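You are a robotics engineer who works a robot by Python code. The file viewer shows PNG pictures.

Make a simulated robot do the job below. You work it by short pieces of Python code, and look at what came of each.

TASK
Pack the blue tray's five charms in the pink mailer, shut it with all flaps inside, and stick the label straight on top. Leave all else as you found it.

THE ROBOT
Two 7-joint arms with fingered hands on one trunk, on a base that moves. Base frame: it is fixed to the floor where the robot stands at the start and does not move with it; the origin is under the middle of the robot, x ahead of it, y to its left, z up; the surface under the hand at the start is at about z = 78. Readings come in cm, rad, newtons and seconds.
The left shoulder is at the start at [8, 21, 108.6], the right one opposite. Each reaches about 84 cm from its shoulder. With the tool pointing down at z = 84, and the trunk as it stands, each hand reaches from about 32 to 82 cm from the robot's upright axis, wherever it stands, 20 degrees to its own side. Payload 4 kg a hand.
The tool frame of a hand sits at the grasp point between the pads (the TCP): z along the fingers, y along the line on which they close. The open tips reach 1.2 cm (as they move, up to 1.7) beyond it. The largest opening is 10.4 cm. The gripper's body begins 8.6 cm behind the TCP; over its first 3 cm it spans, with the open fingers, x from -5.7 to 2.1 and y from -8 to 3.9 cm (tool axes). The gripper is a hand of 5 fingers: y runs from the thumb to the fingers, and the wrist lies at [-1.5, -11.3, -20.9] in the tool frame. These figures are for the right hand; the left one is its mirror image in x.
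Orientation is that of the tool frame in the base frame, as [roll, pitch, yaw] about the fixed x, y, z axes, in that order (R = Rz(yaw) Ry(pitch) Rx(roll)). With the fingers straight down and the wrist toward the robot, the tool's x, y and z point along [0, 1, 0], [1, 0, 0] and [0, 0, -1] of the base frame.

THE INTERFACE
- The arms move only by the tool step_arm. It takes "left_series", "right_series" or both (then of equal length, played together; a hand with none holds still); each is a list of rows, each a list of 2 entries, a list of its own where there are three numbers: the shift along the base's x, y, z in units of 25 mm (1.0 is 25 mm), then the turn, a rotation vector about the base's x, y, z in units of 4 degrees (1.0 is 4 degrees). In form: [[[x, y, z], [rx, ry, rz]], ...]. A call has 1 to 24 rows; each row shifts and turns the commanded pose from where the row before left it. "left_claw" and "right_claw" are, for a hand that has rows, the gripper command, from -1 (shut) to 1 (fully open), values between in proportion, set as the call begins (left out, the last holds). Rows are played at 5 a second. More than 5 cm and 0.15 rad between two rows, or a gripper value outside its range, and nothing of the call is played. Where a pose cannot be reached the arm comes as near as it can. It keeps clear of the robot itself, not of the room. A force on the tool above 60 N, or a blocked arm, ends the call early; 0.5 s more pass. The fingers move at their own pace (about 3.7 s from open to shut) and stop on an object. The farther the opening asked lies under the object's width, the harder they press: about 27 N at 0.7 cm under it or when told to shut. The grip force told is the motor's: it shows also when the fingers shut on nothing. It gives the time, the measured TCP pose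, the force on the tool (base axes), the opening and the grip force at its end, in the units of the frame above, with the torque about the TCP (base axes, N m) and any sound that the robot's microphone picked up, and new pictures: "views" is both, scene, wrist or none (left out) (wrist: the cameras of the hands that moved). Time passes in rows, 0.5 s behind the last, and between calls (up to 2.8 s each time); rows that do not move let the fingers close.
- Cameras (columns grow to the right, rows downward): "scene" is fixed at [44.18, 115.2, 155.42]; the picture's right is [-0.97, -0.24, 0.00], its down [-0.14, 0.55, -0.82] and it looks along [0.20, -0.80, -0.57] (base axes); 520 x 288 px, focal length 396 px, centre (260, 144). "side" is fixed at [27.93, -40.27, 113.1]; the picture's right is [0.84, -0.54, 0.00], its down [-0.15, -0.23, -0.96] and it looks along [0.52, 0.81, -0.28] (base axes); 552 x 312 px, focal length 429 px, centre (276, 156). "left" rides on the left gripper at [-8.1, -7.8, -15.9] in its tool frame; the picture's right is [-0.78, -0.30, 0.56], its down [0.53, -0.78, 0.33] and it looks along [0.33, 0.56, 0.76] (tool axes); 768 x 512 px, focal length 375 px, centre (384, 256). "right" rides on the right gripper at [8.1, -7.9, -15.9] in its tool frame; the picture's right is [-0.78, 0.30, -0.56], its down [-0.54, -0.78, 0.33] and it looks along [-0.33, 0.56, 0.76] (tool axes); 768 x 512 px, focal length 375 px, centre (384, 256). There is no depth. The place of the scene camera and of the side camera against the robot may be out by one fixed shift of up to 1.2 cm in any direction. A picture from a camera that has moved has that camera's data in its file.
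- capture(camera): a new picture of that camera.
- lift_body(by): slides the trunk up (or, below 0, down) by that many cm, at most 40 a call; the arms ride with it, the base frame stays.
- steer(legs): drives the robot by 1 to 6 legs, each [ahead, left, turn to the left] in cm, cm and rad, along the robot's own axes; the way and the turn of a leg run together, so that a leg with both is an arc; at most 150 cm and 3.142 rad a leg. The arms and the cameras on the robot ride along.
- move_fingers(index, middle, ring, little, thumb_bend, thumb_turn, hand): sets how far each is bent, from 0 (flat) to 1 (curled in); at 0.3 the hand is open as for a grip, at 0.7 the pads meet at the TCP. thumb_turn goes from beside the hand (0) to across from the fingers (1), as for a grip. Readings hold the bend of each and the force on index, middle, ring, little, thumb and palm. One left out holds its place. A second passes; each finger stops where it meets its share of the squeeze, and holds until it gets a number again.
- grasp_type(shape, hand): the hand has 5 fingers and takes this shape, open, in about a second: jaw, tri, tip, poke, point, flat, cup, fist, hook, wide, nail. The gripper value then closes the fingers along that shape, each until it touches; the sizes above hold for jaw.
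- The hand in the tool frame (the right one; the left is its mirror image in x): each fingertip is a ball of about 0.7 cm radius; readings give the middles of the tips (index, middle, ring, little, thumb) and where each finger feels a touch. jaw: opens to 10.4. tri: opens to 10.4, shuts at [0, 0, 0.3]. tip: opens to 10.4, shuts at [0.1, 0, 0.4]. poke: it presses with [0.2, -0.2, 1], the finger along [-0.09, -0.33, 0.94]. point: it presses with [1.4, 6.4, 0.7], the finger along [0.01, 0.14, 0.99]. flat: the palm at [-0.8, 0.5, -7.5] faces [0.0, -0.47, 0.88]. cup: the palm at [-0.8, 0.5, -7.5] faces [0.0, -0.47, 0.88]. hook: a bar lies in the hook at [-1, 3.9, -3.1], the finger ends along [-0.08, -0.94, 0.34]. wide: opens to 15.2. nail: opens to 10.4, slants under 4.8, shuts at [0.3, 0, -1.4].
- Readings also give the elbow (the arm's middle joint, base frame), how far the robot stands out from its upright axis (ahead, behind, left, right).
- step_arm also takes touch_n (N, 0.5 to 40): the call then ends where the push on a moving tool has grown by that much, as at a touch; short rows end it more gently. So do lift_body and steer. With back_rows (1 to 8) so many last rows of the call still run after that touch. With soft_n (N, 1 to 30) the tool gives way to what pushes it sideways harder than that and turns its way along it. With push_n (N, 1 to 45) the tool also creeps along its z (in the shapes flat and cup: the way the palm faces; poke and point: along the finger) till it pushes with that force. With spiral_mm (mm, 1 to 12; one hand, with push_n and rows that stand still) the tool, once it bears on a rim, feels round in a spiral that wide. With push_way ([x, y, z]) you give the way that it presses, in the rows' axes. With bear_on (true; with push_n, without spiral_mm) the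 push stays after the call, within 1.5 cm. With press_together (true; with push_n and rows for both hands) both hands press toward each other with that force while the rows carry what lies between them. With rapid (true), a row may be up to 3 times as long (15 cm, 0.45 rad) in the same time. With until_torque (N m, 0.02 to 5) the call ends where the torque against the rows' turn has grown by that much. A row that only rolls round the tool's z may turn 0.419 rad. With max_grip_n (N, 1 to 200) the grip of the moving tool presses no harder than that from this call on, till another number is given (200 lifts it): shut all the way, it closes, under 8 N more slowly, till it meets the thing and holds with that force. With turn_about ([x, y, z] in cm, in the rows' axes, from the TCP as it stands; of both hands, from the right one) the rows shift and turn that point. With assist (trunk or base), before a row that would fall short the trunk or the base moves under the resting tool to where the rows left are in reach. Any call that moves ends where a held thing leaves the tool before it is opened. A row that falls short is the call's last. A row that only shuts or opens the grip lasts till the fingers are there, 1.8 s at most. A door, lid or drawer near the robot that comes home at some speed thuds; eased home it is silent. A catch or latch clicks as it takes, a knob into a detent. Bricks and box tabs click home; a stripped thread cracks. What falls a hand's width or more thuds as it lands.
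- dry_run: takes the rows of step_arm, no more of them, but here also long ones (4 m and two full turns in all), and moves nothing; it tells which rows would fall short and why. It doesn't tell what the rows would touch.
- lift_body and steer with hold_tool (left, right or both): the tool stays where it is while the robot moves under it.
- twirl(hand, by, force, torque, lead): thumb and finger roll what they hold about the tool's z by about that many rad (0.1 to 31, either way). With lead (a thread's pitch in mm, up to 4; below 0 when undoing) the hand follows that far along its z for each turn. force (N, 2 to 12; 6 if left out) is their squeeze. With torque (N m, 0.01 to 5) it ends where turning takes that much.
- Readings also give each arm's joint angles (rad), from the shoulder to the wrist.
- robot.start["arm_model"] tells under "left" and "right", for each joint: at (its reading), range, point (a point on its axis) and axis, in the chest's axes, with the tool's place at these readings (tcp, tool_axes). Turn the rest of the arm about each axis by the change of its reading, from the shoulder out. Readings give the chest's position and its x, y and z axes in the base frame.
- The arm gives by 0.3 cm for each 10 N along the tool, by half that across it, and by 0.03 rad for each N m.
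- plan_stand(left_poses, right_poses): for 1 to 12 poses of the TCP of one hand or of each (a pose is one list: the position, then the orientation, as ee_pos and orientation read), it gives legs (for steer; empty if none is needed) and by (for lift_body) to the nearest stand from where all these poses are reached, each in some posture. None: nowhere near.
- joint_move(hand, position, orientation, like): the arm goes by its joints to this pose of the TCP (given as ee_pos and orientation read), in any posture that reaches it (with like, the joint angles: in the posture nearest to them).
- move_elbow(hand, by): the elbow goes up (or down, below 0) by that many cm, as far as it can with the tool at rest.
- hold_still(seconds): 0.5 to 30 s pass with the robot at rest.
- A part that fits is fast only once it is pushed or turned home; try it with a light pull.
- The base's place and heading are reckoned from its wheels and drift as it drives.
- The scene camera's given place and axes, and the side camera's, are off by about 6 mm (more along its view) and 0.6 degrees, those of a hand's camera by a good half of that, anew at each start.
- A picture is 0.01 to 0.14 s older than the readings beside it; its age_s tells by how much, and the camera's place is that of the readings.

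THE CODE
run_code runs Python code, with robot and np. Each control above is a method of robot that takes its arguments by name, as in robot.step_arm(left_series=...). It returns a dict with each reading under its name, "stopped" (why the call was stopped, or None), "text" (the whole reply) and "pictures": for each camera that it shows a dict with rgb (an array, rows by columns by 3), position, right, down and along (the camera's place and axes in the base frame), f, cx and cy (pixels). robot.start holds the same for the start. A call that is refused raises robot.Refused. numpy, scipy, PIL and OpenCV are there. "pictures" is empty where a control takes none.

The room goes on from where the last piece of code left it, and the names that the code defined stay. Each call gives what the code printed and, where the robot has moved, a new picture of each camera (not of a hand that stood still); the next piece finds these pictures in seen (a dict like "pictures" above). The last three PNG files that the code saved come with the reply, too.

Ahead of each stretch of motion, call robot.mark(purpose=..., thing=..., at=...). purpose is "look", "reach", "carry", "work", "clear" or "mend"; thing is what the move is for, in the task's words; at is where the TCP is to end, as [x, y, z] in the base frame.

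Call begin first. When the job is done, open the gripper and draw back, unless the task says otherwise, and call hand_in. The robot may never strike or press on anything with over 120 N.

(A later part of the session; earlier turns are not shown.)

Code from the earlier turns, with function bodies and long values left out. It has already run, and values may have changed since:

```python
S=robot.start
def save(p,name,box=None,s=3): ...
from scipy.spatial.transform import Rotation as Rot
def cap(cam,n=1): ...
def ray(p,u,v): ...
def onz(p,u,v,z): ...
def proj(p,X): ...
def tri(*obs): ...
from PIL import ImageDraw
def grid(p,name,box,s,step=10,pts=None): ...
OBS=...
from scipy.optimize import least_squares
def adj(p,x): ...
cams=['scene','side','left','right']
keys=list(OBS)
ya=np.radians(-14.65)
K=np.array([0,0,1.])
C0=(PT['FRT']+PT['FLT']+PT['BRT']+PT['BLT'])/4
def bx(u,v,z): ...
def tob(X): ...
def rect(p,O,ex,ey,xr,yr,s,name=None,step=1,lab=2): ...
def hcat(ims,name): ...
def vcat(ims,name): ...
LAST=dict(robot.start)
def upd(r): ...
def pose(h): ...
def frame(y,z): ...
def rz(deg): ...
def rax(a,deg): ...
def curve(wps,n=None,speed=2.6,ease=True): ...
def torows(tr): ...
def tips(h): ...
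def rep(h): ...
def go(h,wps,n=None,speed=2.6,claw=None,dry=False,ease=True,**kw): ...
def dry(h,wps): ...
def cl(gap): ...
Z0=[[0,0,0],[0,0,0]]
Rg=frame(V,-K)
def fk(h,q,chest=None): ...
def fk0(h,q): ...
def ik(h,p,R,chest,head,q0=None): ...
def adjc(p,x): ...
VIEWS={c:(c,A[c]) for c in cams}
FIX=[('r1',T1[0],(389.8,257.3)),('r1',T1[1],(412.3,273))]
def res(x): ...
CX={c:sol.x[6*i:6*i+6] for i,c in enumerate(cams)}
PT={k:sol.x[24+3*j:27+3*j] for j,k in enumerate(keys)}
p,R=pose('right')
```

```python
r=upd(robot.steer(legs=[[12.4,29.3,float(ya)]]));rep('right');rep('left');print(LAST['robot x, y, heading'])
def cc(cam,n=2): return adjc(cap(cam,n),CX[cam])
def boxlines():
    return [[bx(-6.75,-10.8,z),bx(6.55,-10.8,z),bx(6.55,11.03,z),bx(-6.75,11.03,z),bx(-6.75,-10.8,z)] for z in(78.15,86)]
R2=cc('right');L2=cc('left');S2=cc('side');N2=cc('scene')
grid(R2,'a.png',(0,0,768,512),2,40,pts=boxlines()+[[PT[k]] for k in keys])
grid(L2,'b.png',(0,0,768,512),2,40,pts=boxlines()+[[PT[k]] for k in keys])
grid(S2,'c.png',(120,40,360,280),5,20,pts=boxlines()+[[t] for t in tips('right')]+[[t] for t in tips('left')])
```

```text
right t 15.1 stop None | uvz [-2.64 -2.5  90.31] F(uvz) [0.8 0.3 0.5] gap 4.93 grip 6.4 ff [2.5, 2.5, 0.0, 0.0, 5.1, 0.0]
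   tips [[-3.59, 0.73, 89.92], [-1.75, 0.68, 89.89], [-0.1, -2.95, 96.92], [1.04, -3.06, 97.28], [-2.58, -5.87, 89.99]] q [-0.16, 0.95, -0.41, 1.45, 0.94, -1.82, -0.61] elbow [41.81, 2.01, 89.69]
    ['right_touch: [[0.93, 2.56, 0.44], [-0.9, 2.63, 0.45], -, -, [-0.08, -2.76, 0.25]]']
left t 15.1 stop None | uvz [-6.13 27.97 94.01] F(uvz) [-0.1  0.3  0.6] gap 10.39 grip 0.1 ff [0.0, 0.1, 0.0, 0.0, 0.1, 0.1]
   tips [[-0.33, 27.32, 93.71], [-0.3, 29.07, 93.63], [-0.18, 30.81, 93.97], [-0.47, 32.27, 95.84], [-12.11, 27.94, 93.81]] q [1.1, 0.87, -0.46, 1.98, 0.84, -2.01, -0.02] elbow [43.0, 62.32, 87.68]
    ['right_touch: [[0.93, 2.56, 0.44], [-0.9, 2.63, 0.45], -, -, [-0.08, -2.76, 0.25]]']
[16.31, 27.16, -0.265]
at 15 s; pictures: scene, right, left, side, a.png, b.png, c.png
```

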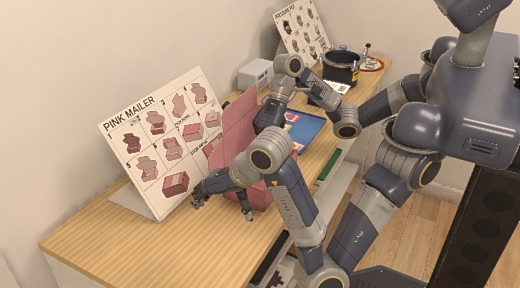

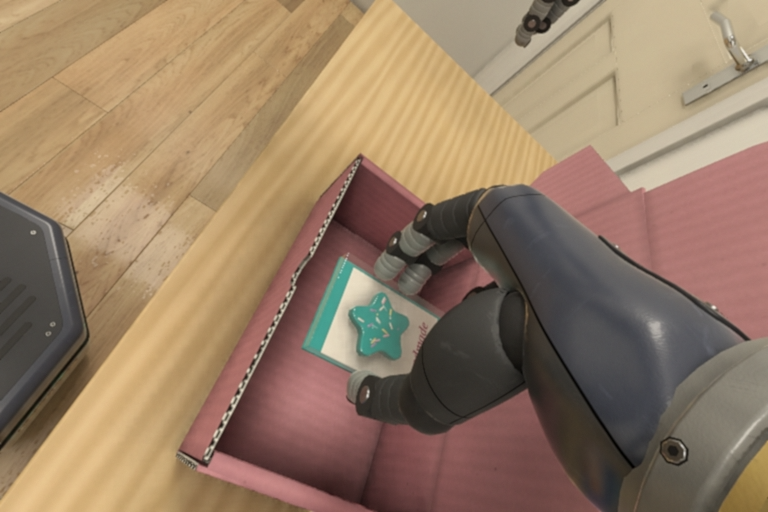

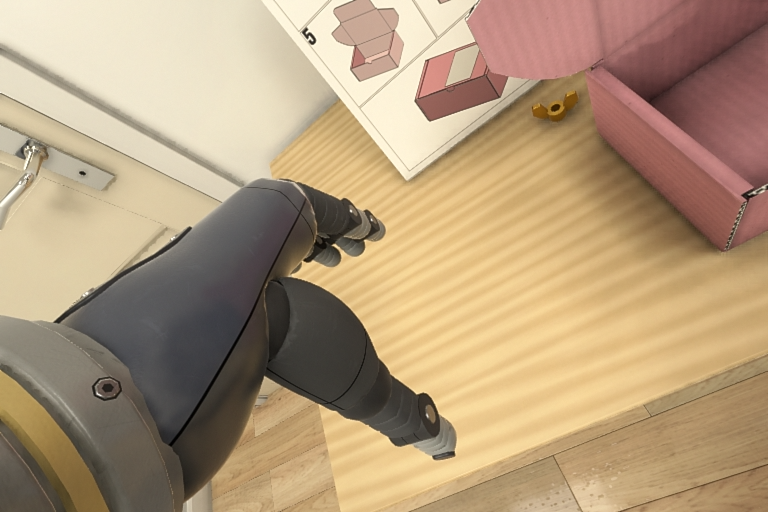

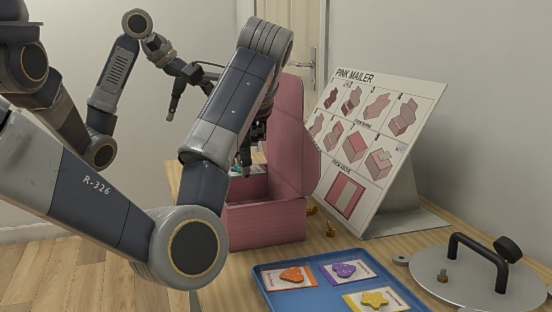

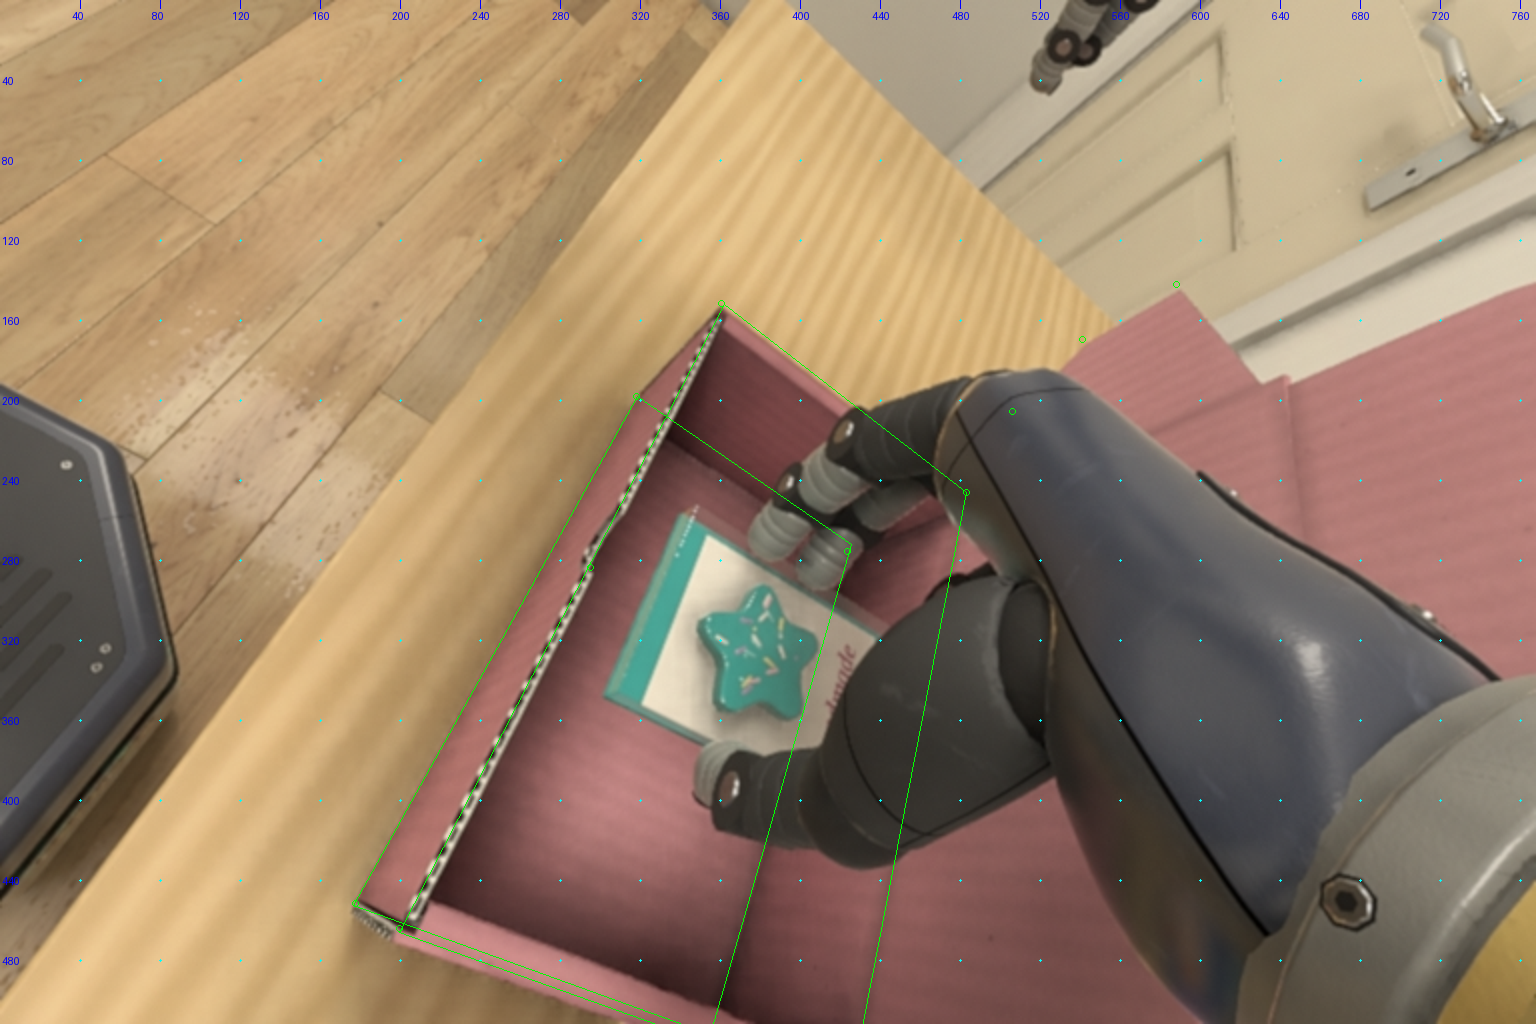

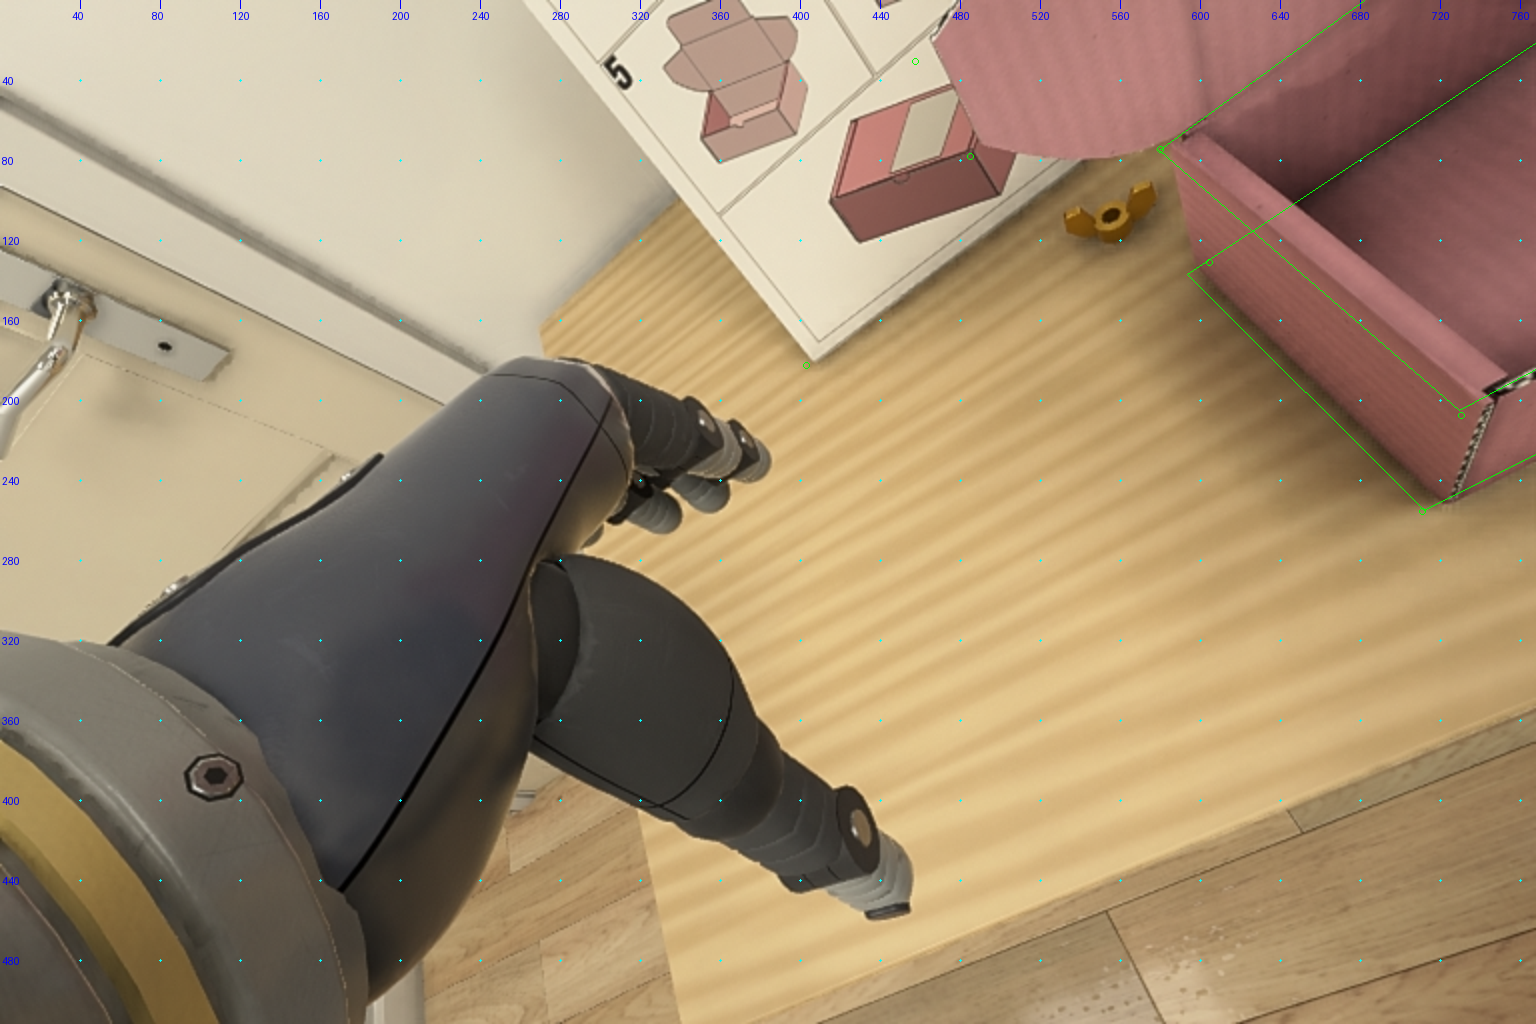

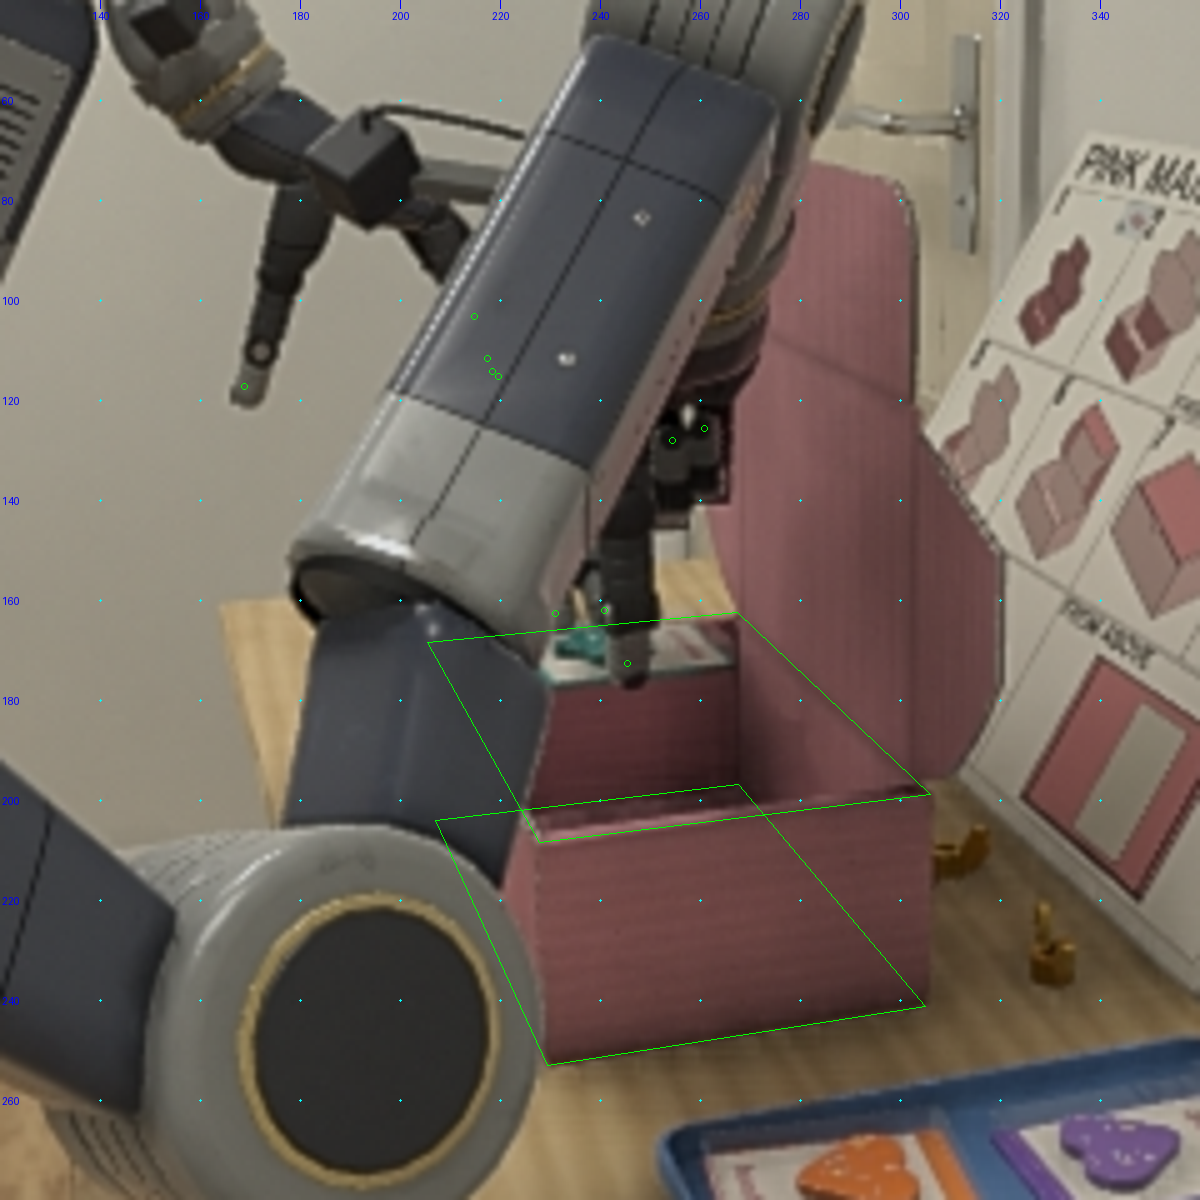

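```python
VIEWS['r2']=('right',cap('right',2));VIEWS['l2']=('left',cap('left',2))
for k,uv in dict(FLT=(361.5,153.5),FRT=(196.5,468),FRB=(176,455),wingL1=(590.5,145),notchR=(293.5,287)).items():OBS[k]['r2']=uv
for k,uv in dict(wingL1=(465.5,19),wingL2=(490.5,72),BLT=(585.5,72),FLT=(743.5,201),FLB=(724.5,252),boardBL=(407,181)).items():OBS[k]['l2']=uv
Cref=C0.copy()
def planar(p,d):
    q=adj(p,np.r_[0,0,0,0,0,d[2]]);q['position']=Cref+Rot.from_rotvec([0,0,d[2]]).apply(p['position']-Cref)+[d[0],d[1],0];return q
FIX2=FIX+[('left',np.array(S['left_ee_pos'])+Rot.from_euler('xyz',S['left_orientation']).apply(S['left_fingertips'][2]),(330.5,256.5))]
def res(x):
    r=[]
    for i,c in enumerate(cams):
        xx=x[6*i:6*i+6];s=(0.8,0.01) if i<2 else (0.3,0.006)
        r+=list(xx[:3]/s[0])+list(xx[3:]/s[1])
    C={n:adjc(p,x[6*cams.index(c):6*cams.index(c)+6]) for n,(c,p) in VIEWS.items()}
    for n in('r2','l2'):C[n]=planar(C[n],x[-3:])
    for j,k in enumerate(keys):
        X=x[24+3*j:27+3*j]
        for c,uv in OBS[k].items(): r+=list((proj(C[c],X)-uv)/(1.2 if c in('r2','l2') else 0.7))
    for n,X,uv in FIX2:r+=list((proj(C[n],X)-uv)/1.5)
    return np.array(r)
x0=np.concatenate([CX[c] for c in cams]+[PT[k] for k in keys]+[np.zeros(3)])
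sol=least_squares(res,x0,loss='soft_l1')
CX={c:sol.x[6*i:6*i+6] for i,c in enumerate(cams)};D=sol.x[-3:]
print({c:v.round(3) for c,v in CX.items()},sol.cost,D)
Dinv=np.r_[-Rot.from_rotvec([0,0,-D[2]]).apply([D[0],D[1],0])[:2],-D[2]]
def w2o(X): return Cref+Rot.from_rotvec([0,0,Dinv[2]]).apply(X-Cref)+[Dinv[0],Dinv[1],0]
PW={k:sol.x[24+3*j:27+3*j] for j,k in enumerate(keys)};PT={k:w2o(X) for k,X in PW.items()}
C0=(PT['FRT']+PT['FLT']+PT['BRT']+PT['BLT'])/4;C0[2]=0
V=PT['FLT']-PT['FRT']+PT['BLT']-PT['BRT']+PT['FLB']-PT['FRB']+PT['wingL1']-PT['wingR1'];V[2]=0;V/=np.linalg.norm(V);U=np.cross(V,K);ya=np.arctan2(U[1],U[0])
print(C0,np.degrees(ya))
for k in keys: print(k,tob(PT[k]).round(2),end='; ')
def fixcam(cam,p):
    q=adjc(p,CX[cam]);return planar(q,Dinv) if cam in('scene','side') else q
def cc(cam,n=2): return fixcam(cam,cap(cam,n))
B={n:(adjc(p,CX[c]) if n in('r2','l2') else planar(adjc(p,CX[c]),Dinv)) for n,(c,p) in VIEWS.items()}
Rg=frame(V,-K)
print('\npink2',tob(onz(B['r1'],364.5,483.5,78.78)))
```

```text
{'scene': array([ 0.355, -0.408, -0.485,  0.004,  0.009, -0.002]), 'side': array([ 0.189,  0.306, -0.414, -0.   ,  0.   ,  0.001]), 'left': array([-0.278,  0.219, -0.099,  0.001, -0.003,  0.001]), 'right': array([-0.229, -0.159, -0.215, -0.007, -0.003, -0.   ])} 31.47360610790814 [0.12100453 0.41290029 0.00167719]
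[64.73365619 24.96454336  0.        ] -14.419698128756801
FRT [ -6.75 -10.83  85.97]; FRB [ -6.67 -10.84  78.1 ]; FLT [-6.69 10.91 86.03]; FLB [-6.69 10.86 78.25]; BRT [  6.71 -11.01  86.01]; BRB [  6.68 -11.07  78.29]; BLT [ 6.73 10.92 86.  ]; BLin [ 6.38 10.07 78.55]; notchR [-6.58 -1.11 85.98]; lidR [ 6.28 -9.93 99.34]; wingR1 [  6.62 -16.65  95.88]; wingR2 [  6.56 -16.66  91.77]; wingL1 [ 6.57 16.61 95.8 ]; wingL2 [ 6.55 16.58 91.67]; or1 [ -3.72 -18.64  78.62]; or2 [ -4.43 -24.04  78.65]; or3 [  2.98 -24.94  78.62]; or4 [  3.64 -19.56  78.69]; pu1 [  4.93 -20.24  78.69]; pu2 [  4.91 -25.71  78.53]; pu3 [ 12.19 -25.68  78.68]; pu4 [ 12.17 -20.39  78.72]; ye1 [  4.9  -28.17  78.62]; ye2 [  4.71 -33.62  78.65]; ye3 [ 12.11 -33.78  78.79]; ye4 [ 12.28 -28.34  78.78]; gr1 [ -3.82 -32.29  78.69]; gr4 [  3.45 -32.26  78.77]; pk1 [  5.02 -36.25  78.48]; pk4 [ 12.3  -36.49  78.71]; lug [ 18.13 -22.45  79.01]; nut [ 11.68 -10.35  79.19]; boardBL [16.08 27.88 78.45]; boardTL [ 30.99  27.85 104.65]; boardTR [ 30.34 -14.23 104.66]; 
pink2 [  4.57419823 -41.57044358  78.78      ]
at 15 s; pictures: none, as the robot has not moved
```

```python
robot.mark(purpose='carry',thing='green charm',at=bx(-1,3,79.8).tolist())
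r=go('right',[(bx(-1.1,2.6,85.5),Rg),(bx(-1,3,79.8),Rg)],n=10)
```

```text
right t 17.3 stop None | uvz [-0.97  2.84 79.85] F(uvz) [ 0.5  0.3 -0.2] gap 4.95 grip 5.9 ff [3.1, 2.5, 0.0, 0.0, 5.6, 0.1]
   tips [[-1.93, 6.07, 79.46], [-0.09, 6.03, 79.44], [1.54, 2.4, 86.48], [2.68, 2.28, 86.84], [-0.99, -0.48, 79.57]] q [-0.25, 0.83, -0.47, 1.24, 0.84, -1.52, -0.75] elbow [39.5, 3.79, 86.84]
    ['right_touch: [[0.9, 2.73, 0.4], [-0.88, 2.67, 0.43], -, -, [-0.02, -2.72, 0.3]]', "right joints allow a turn about the tool's z of: [3.142, -1.222]"]
at 17 s; pictures: scene, right, side
```

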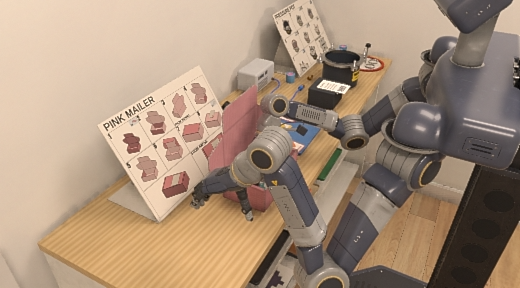

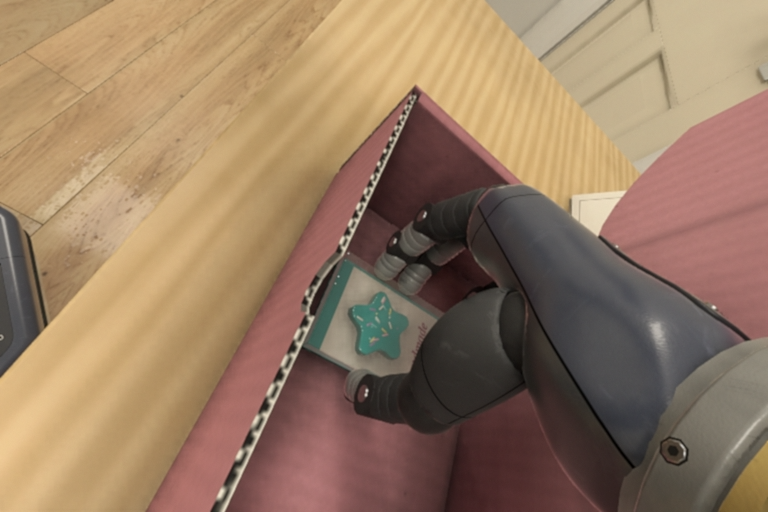

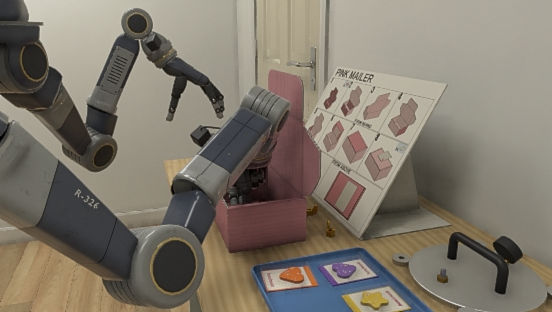

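```python
CH={'purple':(8.55,-23.0,-0.3),'yellow':(8.5,-30.98,-1.5),'pink':(8.5,-39.05,-1.8),'orange':(-0.38,-21.8,-7)}
def release(name):
    robot.mark(purpose='clear',thing=name+' charm',at=LAST['right_ee_pos'])
    upd(robot.step_arm(right_series=[Z0],right_claw=cl(6.2)));rep('right')
def to_charm(name,dv=0,z=82.3):
    u,v,a=CH[name];p,R=pose('right');b=tob(p)
    robot.mark(purpose='reach',thing=name+' charm',at=bx(u-0.5,v+dv,79.6).tolist())
    w=[(bx(-1.2,b[1]-0.3,85.5),Rg),(bx(-1.6,min(b[1]-4,-5),89.3),Rg),(bx(-1.6,-16,89.3),Rg)]
    if u>3:w+=[(bx(-0.3,-24.2,87),Rg),(bx(u-0.9,v+dv,z+2),rz(a)*Rg)]
    w+=[(bx(u-0.5,v+dv,z),rz(a)*Rg)]
    return go('right',w)
def look_charm(name,z=78.68):
    u,v,a=CH[name];p=cc('right')
    im=rect(p,bx(0,0,z),V,U,(round(v)+9,round(v)-9),(round(u)+7,round(u)-7),60,lab=1)
    d=ImageDraw.Draw(im)
    for t in tob(tips('right'))[[0,1,4]]:
        x,y=(round(v)+9-t[1])*60,(round(u)+7-t[0])*60;d.ellipse([x-43,y-43,x+43,y+43],outline=(255,0,0))
    im.save('a.png');return p
release('green');to_charm('yellow');p=look_charm('yellow')
```

```text
right t 18.6 stop None | uvz [-0.85  2.94 79.85] F(uvz) [-0.3  0.3  0. ] gap 6.2 grip 0.1 ff [0.1, 0.0, 0.0, 0.0, 0.0, 0.0]
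   tips [[-1.7, 6.77, 79.43], [-0.03, 6.73, 79.48], [1.61, 2.22, 85.81], [2.7, 2.2, 86.4], [-0.84, -0.96, 79.6]] q [-0.25, 0.83, -0.47, 1.24, 0.84, -1.52, -0.75] elbow [39.65, 3.72, 87.21]
    ['left_mean force: [0.06, 0.06, -0.08]', 'right_mean force: [-0.06, 0.06, 0.14]', "right joints allow a turn about the tool's z of: [3.142, -1.222]"]
right t 22.8 stop None | uvz [  7.95 -31.02  82.19] F(uvz) [ 0.5 -0.5  0. ] gap 6.21 grip 0.1 ff [0.0, 0.0, 0.0, 0.0, 0.1, 0.1]
   tips [[7.18, -27.17, 81.8], [8.86, -27.24, 81.84], [10.49, -31.86, 87.81], [11.65, -31.95, 88.44], [7.88, -34.92, 81.92]] q [0.59, 1.08, -0.8, 1.03, 1.38, -1.72, -1.3] elbow [34.59, -15.62, 93.42]
    ["right joints allow a turn about the tool's z of: [2.443, -1.047]"]
at 23 s; pictures: scene, right, side, a.png
```

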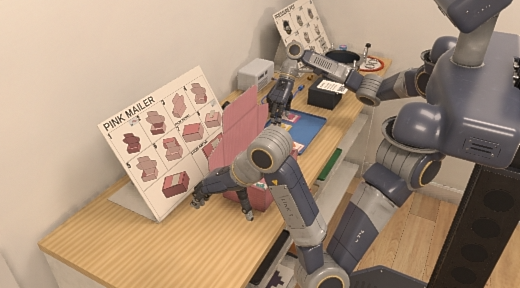

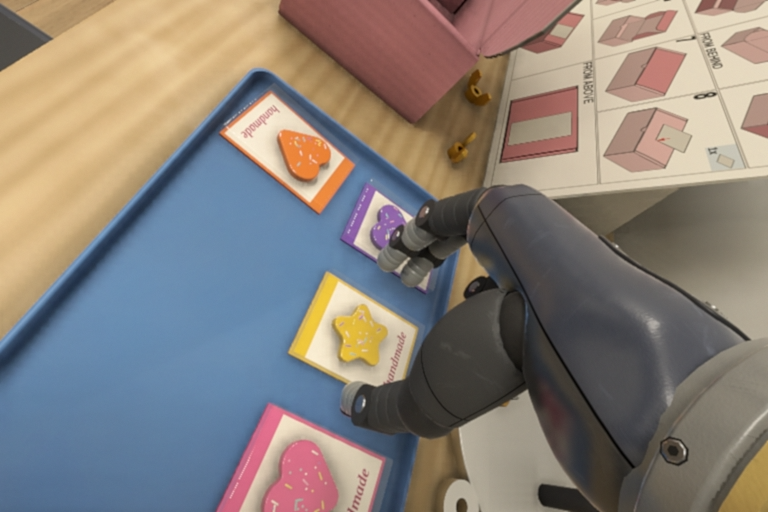

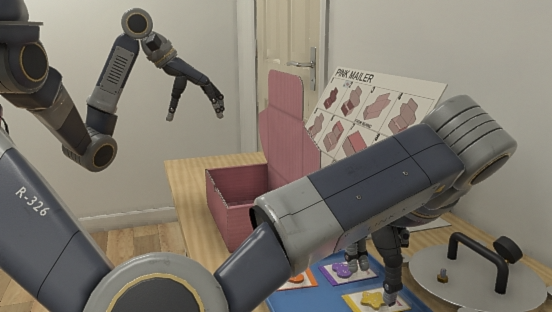

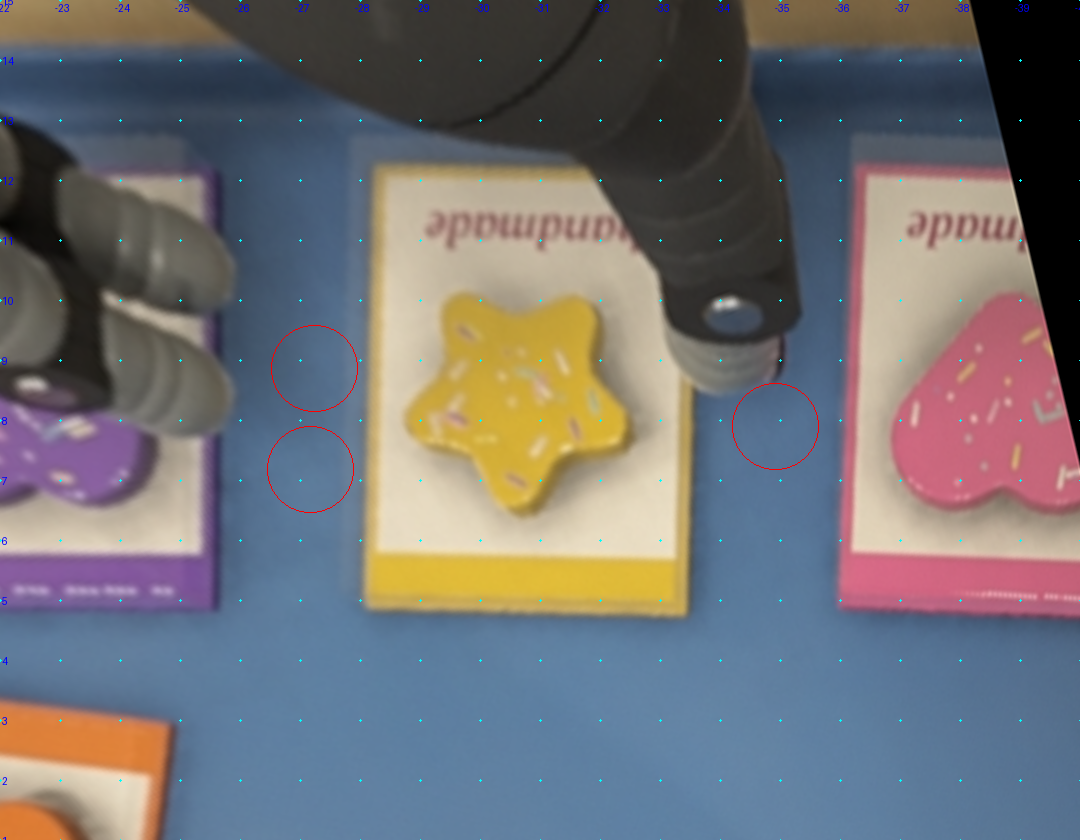

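```python
def pick(name,dv=0,du=-0.6):
    u,v,a=CH[name]
    go('right',[(bx(u+du,v+dv,79.62),rz(a)*Rg)],n=5,touch_n=4)
    z=pose('right')[0][2]
    if z>79.95: print('stopped high');return False
    upd(robot.step_arm(right_series=[[[0,0,min(0,79.6-z)/2.5],[0,0,0]]]+[Z0]*3,right_claw=cl(4.2),max_grip_n=6));rep('right')
    return 4.6<LAST['right_finger_gap']<5.5 and LAST['right_finger_force']>3
def carry(name,v,z):
    robot.mark(purpose='carry',thing=name+' charm',at=bx(-1,v,z).tolist())
    p,R=pose('right');b=tob(p)
    w=[(p+[0,0,2.2],R)]
    if b[0]>3:w+=[(bx(-0.3,min(-24.2,b[1]*0.3-24.2*0.7),86.5),Rg)]
    else:w+=[(bx(-1.2,-20.5,86.8),Rg)]
    w+=[(bx(-1.6,-16,89.3),Rg),(bx(-1.5,min(v-3,-5),89.3),Rg),(bx(-1.1,v-0.1,85.5),Rg),(bx(-1,v,z),Rg)]
    return go('right',w,speed=2.3)
CH['yellow']=(8.55,-30.83,-1.3)
if pick('yellow'): carry('yellow',-3.0,80.2)
```

```text
right t 24.4 stop None | uvz [  7.71 -30.74  79.59] F(uvz) [-0.2  0.8  0.9] gap 6.19 grip 0.1 ff [0.1, 0.0, 0.0, 0.0, 0.0, 0.1]
   tips [[6.9, -26.9, 79.17], [8.58, -26.96, 79.21], [10.23, -31.51, 85.22], [11.39, -31.59, 85.86], [7.67, -34.64, 79.35]] q [0.59, 1.05, -0.85, 1.02, 1.37, -1.68, -1.34] elbow [33.93, -15.48, 92.35]
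    ["right joints allow a turn about the tool's z of: [2.618, -1.047]"]
right t 26.0 stop None | uvz [  7.71 -30.73  79.6 ] F(uvz) [-0.  -0.2 -0.2] gap 4.95 grip 5.4 ff [3.5, 2.4, 0.0, 0.0, 5.8, 0.1]
   tips [[6.92, -27.52, 79.27], [8.55, -27.54, 79.2], [10.17, -31.43, 85.84], [11.28, -31.51, 86.42], [7.65, -33.95, 79.24]] q [0.59, 1.05, -0.85, 1.02, 1.37, -1.68, -1.34] elbow [34.08, -15.5, 92.69]
    ['left_mean force: [-0.11, -0.16, 0.27]', 'right_mean force: [0.05, 0.14, -0.11]', 'right_touch: [[0.97, 2.62, 0.4], [-0.77, 2.65, 0.38], -, -, [-0.01, -2.82, 0.33]]', "right joints allow a turn about the tool's z of: [2.618, -1.047]"]
right t 30.5 stop None | uvz [-0.9  -3.1  80.26] F(uvz) [-0.9  0.4  0.1] gap 4.96 grip 6.0 ff [3.7, 2.4, 0.0, 0.1, 5.9, 0.1]
   tips [[-1.74, -0.08, 79.87], [-0.14, -0.05, 79.86], [1.64, -3.51, 86.88], [2.81, -3.7, 87.37], [-1.03, -6.55, 79.98]] q [0.16, 0.94, -0.97, 1.37, 1.19, -1.4, -0.68] elbow [39.26, -6.45, 90.21]
    ['right_touch: [[0.94, 2.61, 0.44], [-0.88, 2.73, 0.53], -, -, [0.13, -2.83, 0.3]]', "right joints allow a turn about the tool's z of: [2.094, -1.571]"]
at 30 s; pictures: scene, right, side
```

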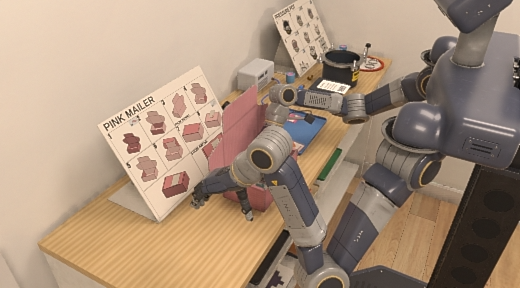

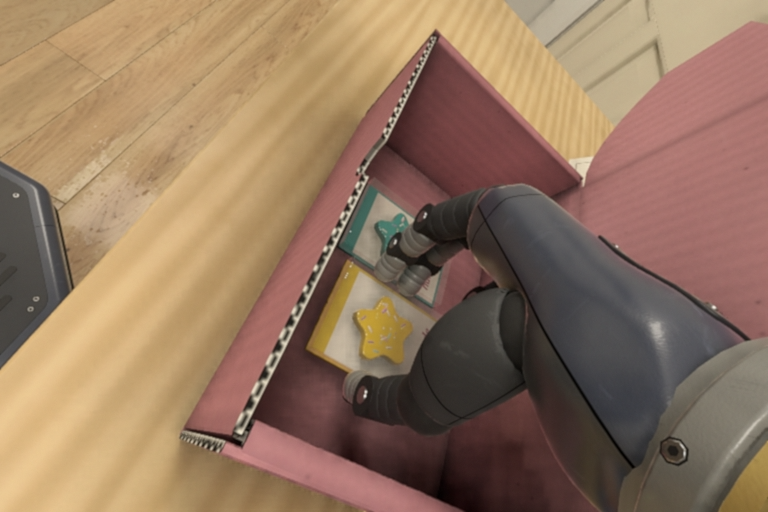

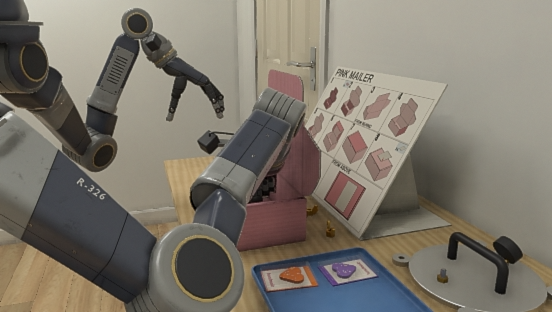

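```python
release('yellow');CH['pink']=(8.5,-38.8,-2);to_charm('pink',dv=0.35);p=look_charm('pink')
```

```text
right t 31.8 stop None | uvz [-0.9  -3.06 80.31] F(uvz) [ 0.5  1.4 -0.9] gap 6.22 grip 0.0 ff [0.2, 0.1, 0.0, 0.0, 0.0, 0.0]
   tips [[-1.74, 0.69, 79.91], [-0.02, 0.81, 79.9], [1.52, -3.65, 86.19], [2.78, -3.78, 86.83], [-0.84, -7.06, 80.0]] q [0.16, 0.94, -0.97, 1.37, 1.19, -1.4, -0.68] elbow [39.49, -6.23, 90.38]
    ['left_mean force: [0.36, 0.2, -0.1]', 'right_mean force: [0.14, -0.31, 0.11]', "right joints allow a turn about the tool's z of: [2.094, -1.571]"]
right t 36.1 stop None | uvz [  7.96 -38.4   82.34] F(uvz) [-0.2 -0.3  0.2] gap 6.24 grip 0.0 ff [0.1, 0.0, 0.0, 0.0, 0.0, 0.0]
   tips [[7.27, -34.61, 81.96], [8.99, -34.57, 81.93], [10.5, -39.23, 87.95], [11.55, -39.48, 88.52], [7.85, -42.39, 82.01]] q [0.67, 1.14, -0.78, 0.9, 1.38, -1.78, -1.45] elbow [33.07, -17.89, 94.64]
    ["right joints allow a turn about the tool's z of: [2.793, -0.698]"]
at 36 s; pictures: scene, right, side, a.png
```

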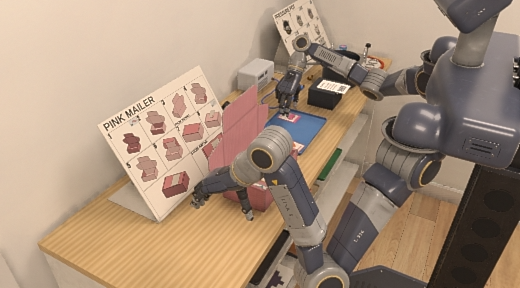

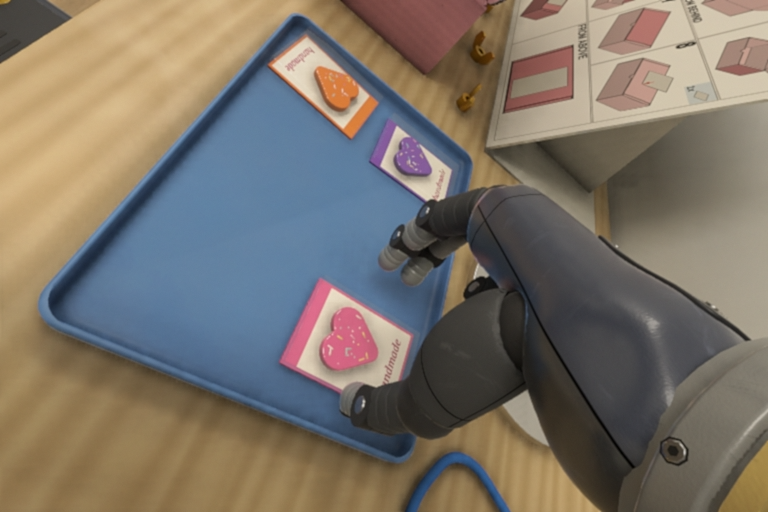

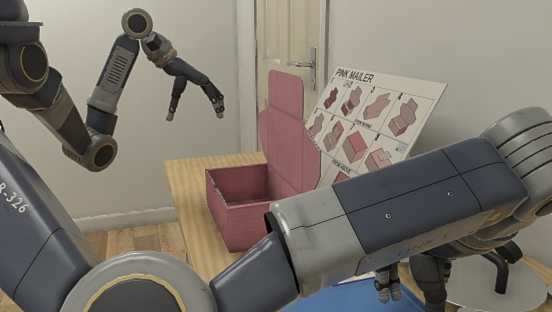

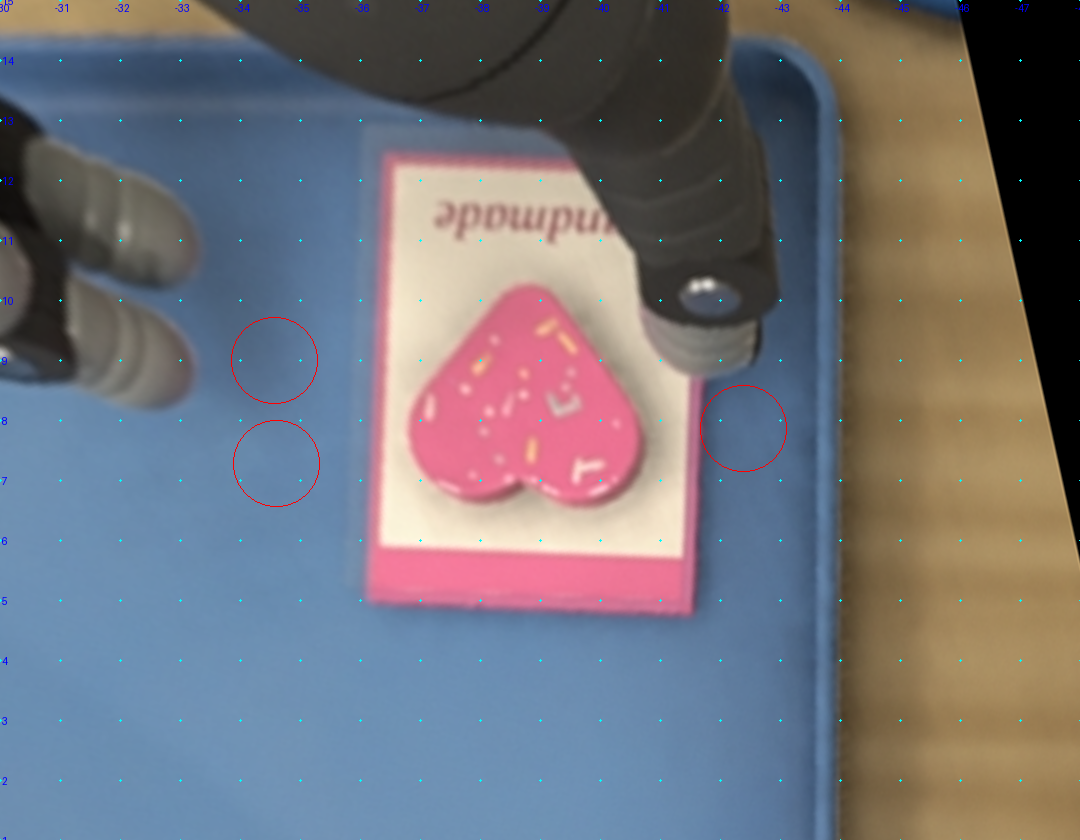

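```python
CH['pink']=(8.6,-38.93,-2.2)
if pick('pink',dv=0.3,du=-0.5): carry('pink',3.0,80.75)
```

```text
right t 37.5 stop None | uvz [  8.15 -38.82  79.59] F(uvz) [-0.4  0.1  1. ] gap 6.25 grip 0.1 ff [0.0, 0.8, 0.0, 0.0, 0.0, 0.0]
   tips [[7.47, -35.03, 79.21], [9.19, -34.99, 79.18], [10.69, -39.65, 85.2], [11.74, -39.9, 85.77], [8.03, -42.81, 79.26]] q [0.68, 1.11, -0.82, 0.86, 1.38, -1.74, -1.51] elbow [32.98, -17.52, 93.81]
    ['right_touch: [-, [-1.31, 3.82, 1.23], -, -, -]', "right joints allow a turn about the tool's z of: [2.967, -0.873]"]
right t 39.0 stop None | uvz [  8.12 -38.84  79.58] F(uvz) [-0.9 -0.4  0.8] gap 5.09 grip 5.7 ff [2.4, 2.5, 0.0, 0.1, 4.9, 0.0]
   tips [[7.47, -35.51, 79.2], [9.1, -35.54, 79.16], [10.65, -39.57, 85.96], [11.72, -39.71, 86.47], [8.06, -42.12, 79.26]] q [0.68, 1.11, -0.82, 0.86, 1.38, -1.74, -1.51] elbow [32.98, -17.52, 93.81]
    ['left_mean force: [-0.01, -0.07, -0.04]', 'right_mean force: [-0.02, 0.07, 0.38]', 'right_touch: [[0.8, 2.76, 0.38], [-0.83, 2.74, 0.39], -, -, [-0.01, -2.61, 0.33]]', "right joints allow a turn about the tool's z of: [2.967, -0.873]"]
right t 44.3 stop None | uvz [-0.91  3.09 80.77] F(uvz) [-0.3 -0.5 -0.2] gap 5.05 grip 6.3 ff [2.6, 2.5, 0.1, 0.0, 5.0, 0.0]
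   tips [[-1.71, 6.37, 80.37], [-0.08, 6.42, 80.34], [1.53, 2.71, 87.35], [2.79, 2.47, 87.77], [-0.9, -0.09, 80.56]] q [-0.0, 1.04, -1.01, 1.24, 1.21, -1.3, -0.6] elbow [42.73, -3.25, 92.5]
    ['right_touch: [[0.81, 2.68, 0.32], [-0.84, 2.7, 0.4], -, -, [0.08, -2.75, 0.38]]', "right joints allow a turn about the tool's z of: [3.142, -1.222]"]
at 44 s; pictures: scene, right, side
```

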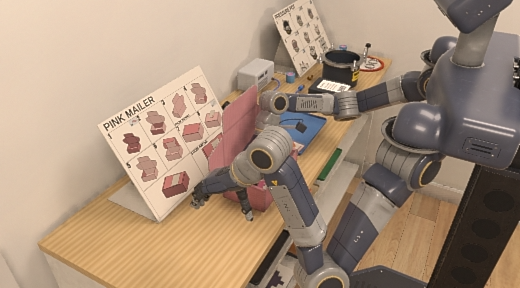

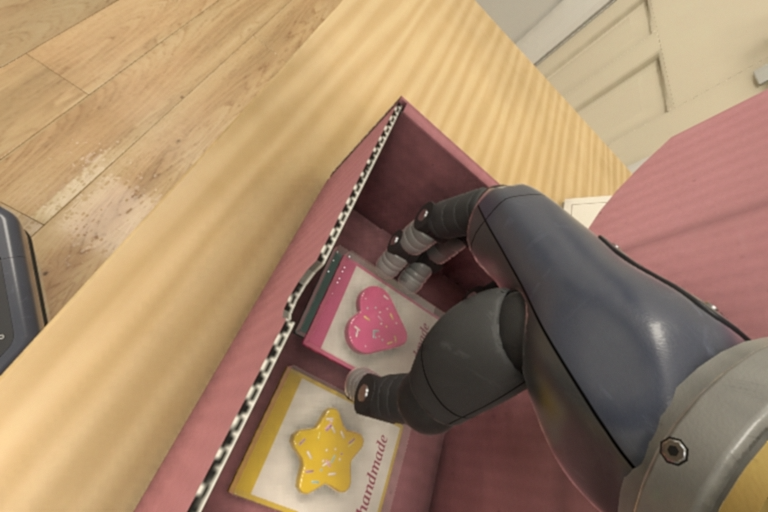

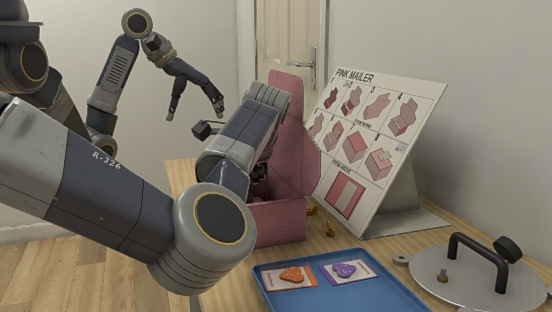

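```python
release('pink');CH['purple']=(8.55,-22.95,-0.3);to_charm('purple',dv=-0.25);p=look_charm('purple')
rect(p,bx(0,0,79.4),V,U,(-14,-30),(14,-6),55,'b.png',lab=1)
```

```text
right t 45.6 stop None | uvz [-0.98  3.03 80.81] F(uvz) [ 0.1 -0.4  0. ] gap 6.11 grip 0.0 ff [0.0, 0.1, 0.1, 0.1, 0.0, 0.0]
   tips [[-1.85, 6.79, 80.43], [-0.2, 6.79, 80.51], [1.55, 2.42, 86.84], [2.68, 2.4, 87.36], [-1.03, -0.86, 80.51]] q [-0.0, 1.04, -1.01, 1.24, 1.21, -1.3, -0.6] elbow [42.73, -3.25, 92.5]
    ['left_mean force: [0.05, -0.01, -0.07]', 'right_mean force: [0.19, -0.03, -0.14]', "right joints allow a turn about the tool's z of: [3.142, -1.222]"]
right t 49.6 stop None | uvz [  8.11 -23.08  82.18] F(uvz) [ 0.5 -0.5 -0.6] gap 6.13 grip 0.1 ff [0.0, 0.1, 0.1, 0.1, 0.1, 0.0]
   tips [[7.28, -19.31, 81.83], [8.93, -19.33, 81.9], [10.6, -23.83, 87.72], [11.74, -23.94, 88.27], [8.02, -26.97, 81.86]] q [0.46, 1.08, -0.86, 1.08, 1.38, -1.62, -1.16] elbow [36.92, -13.3, 93.13]
    ["right joints allow a turn about the tool's z of: [2.443, -1.047]"]
at 50 s; pictures: scene, right, side, a.png, b.png
```

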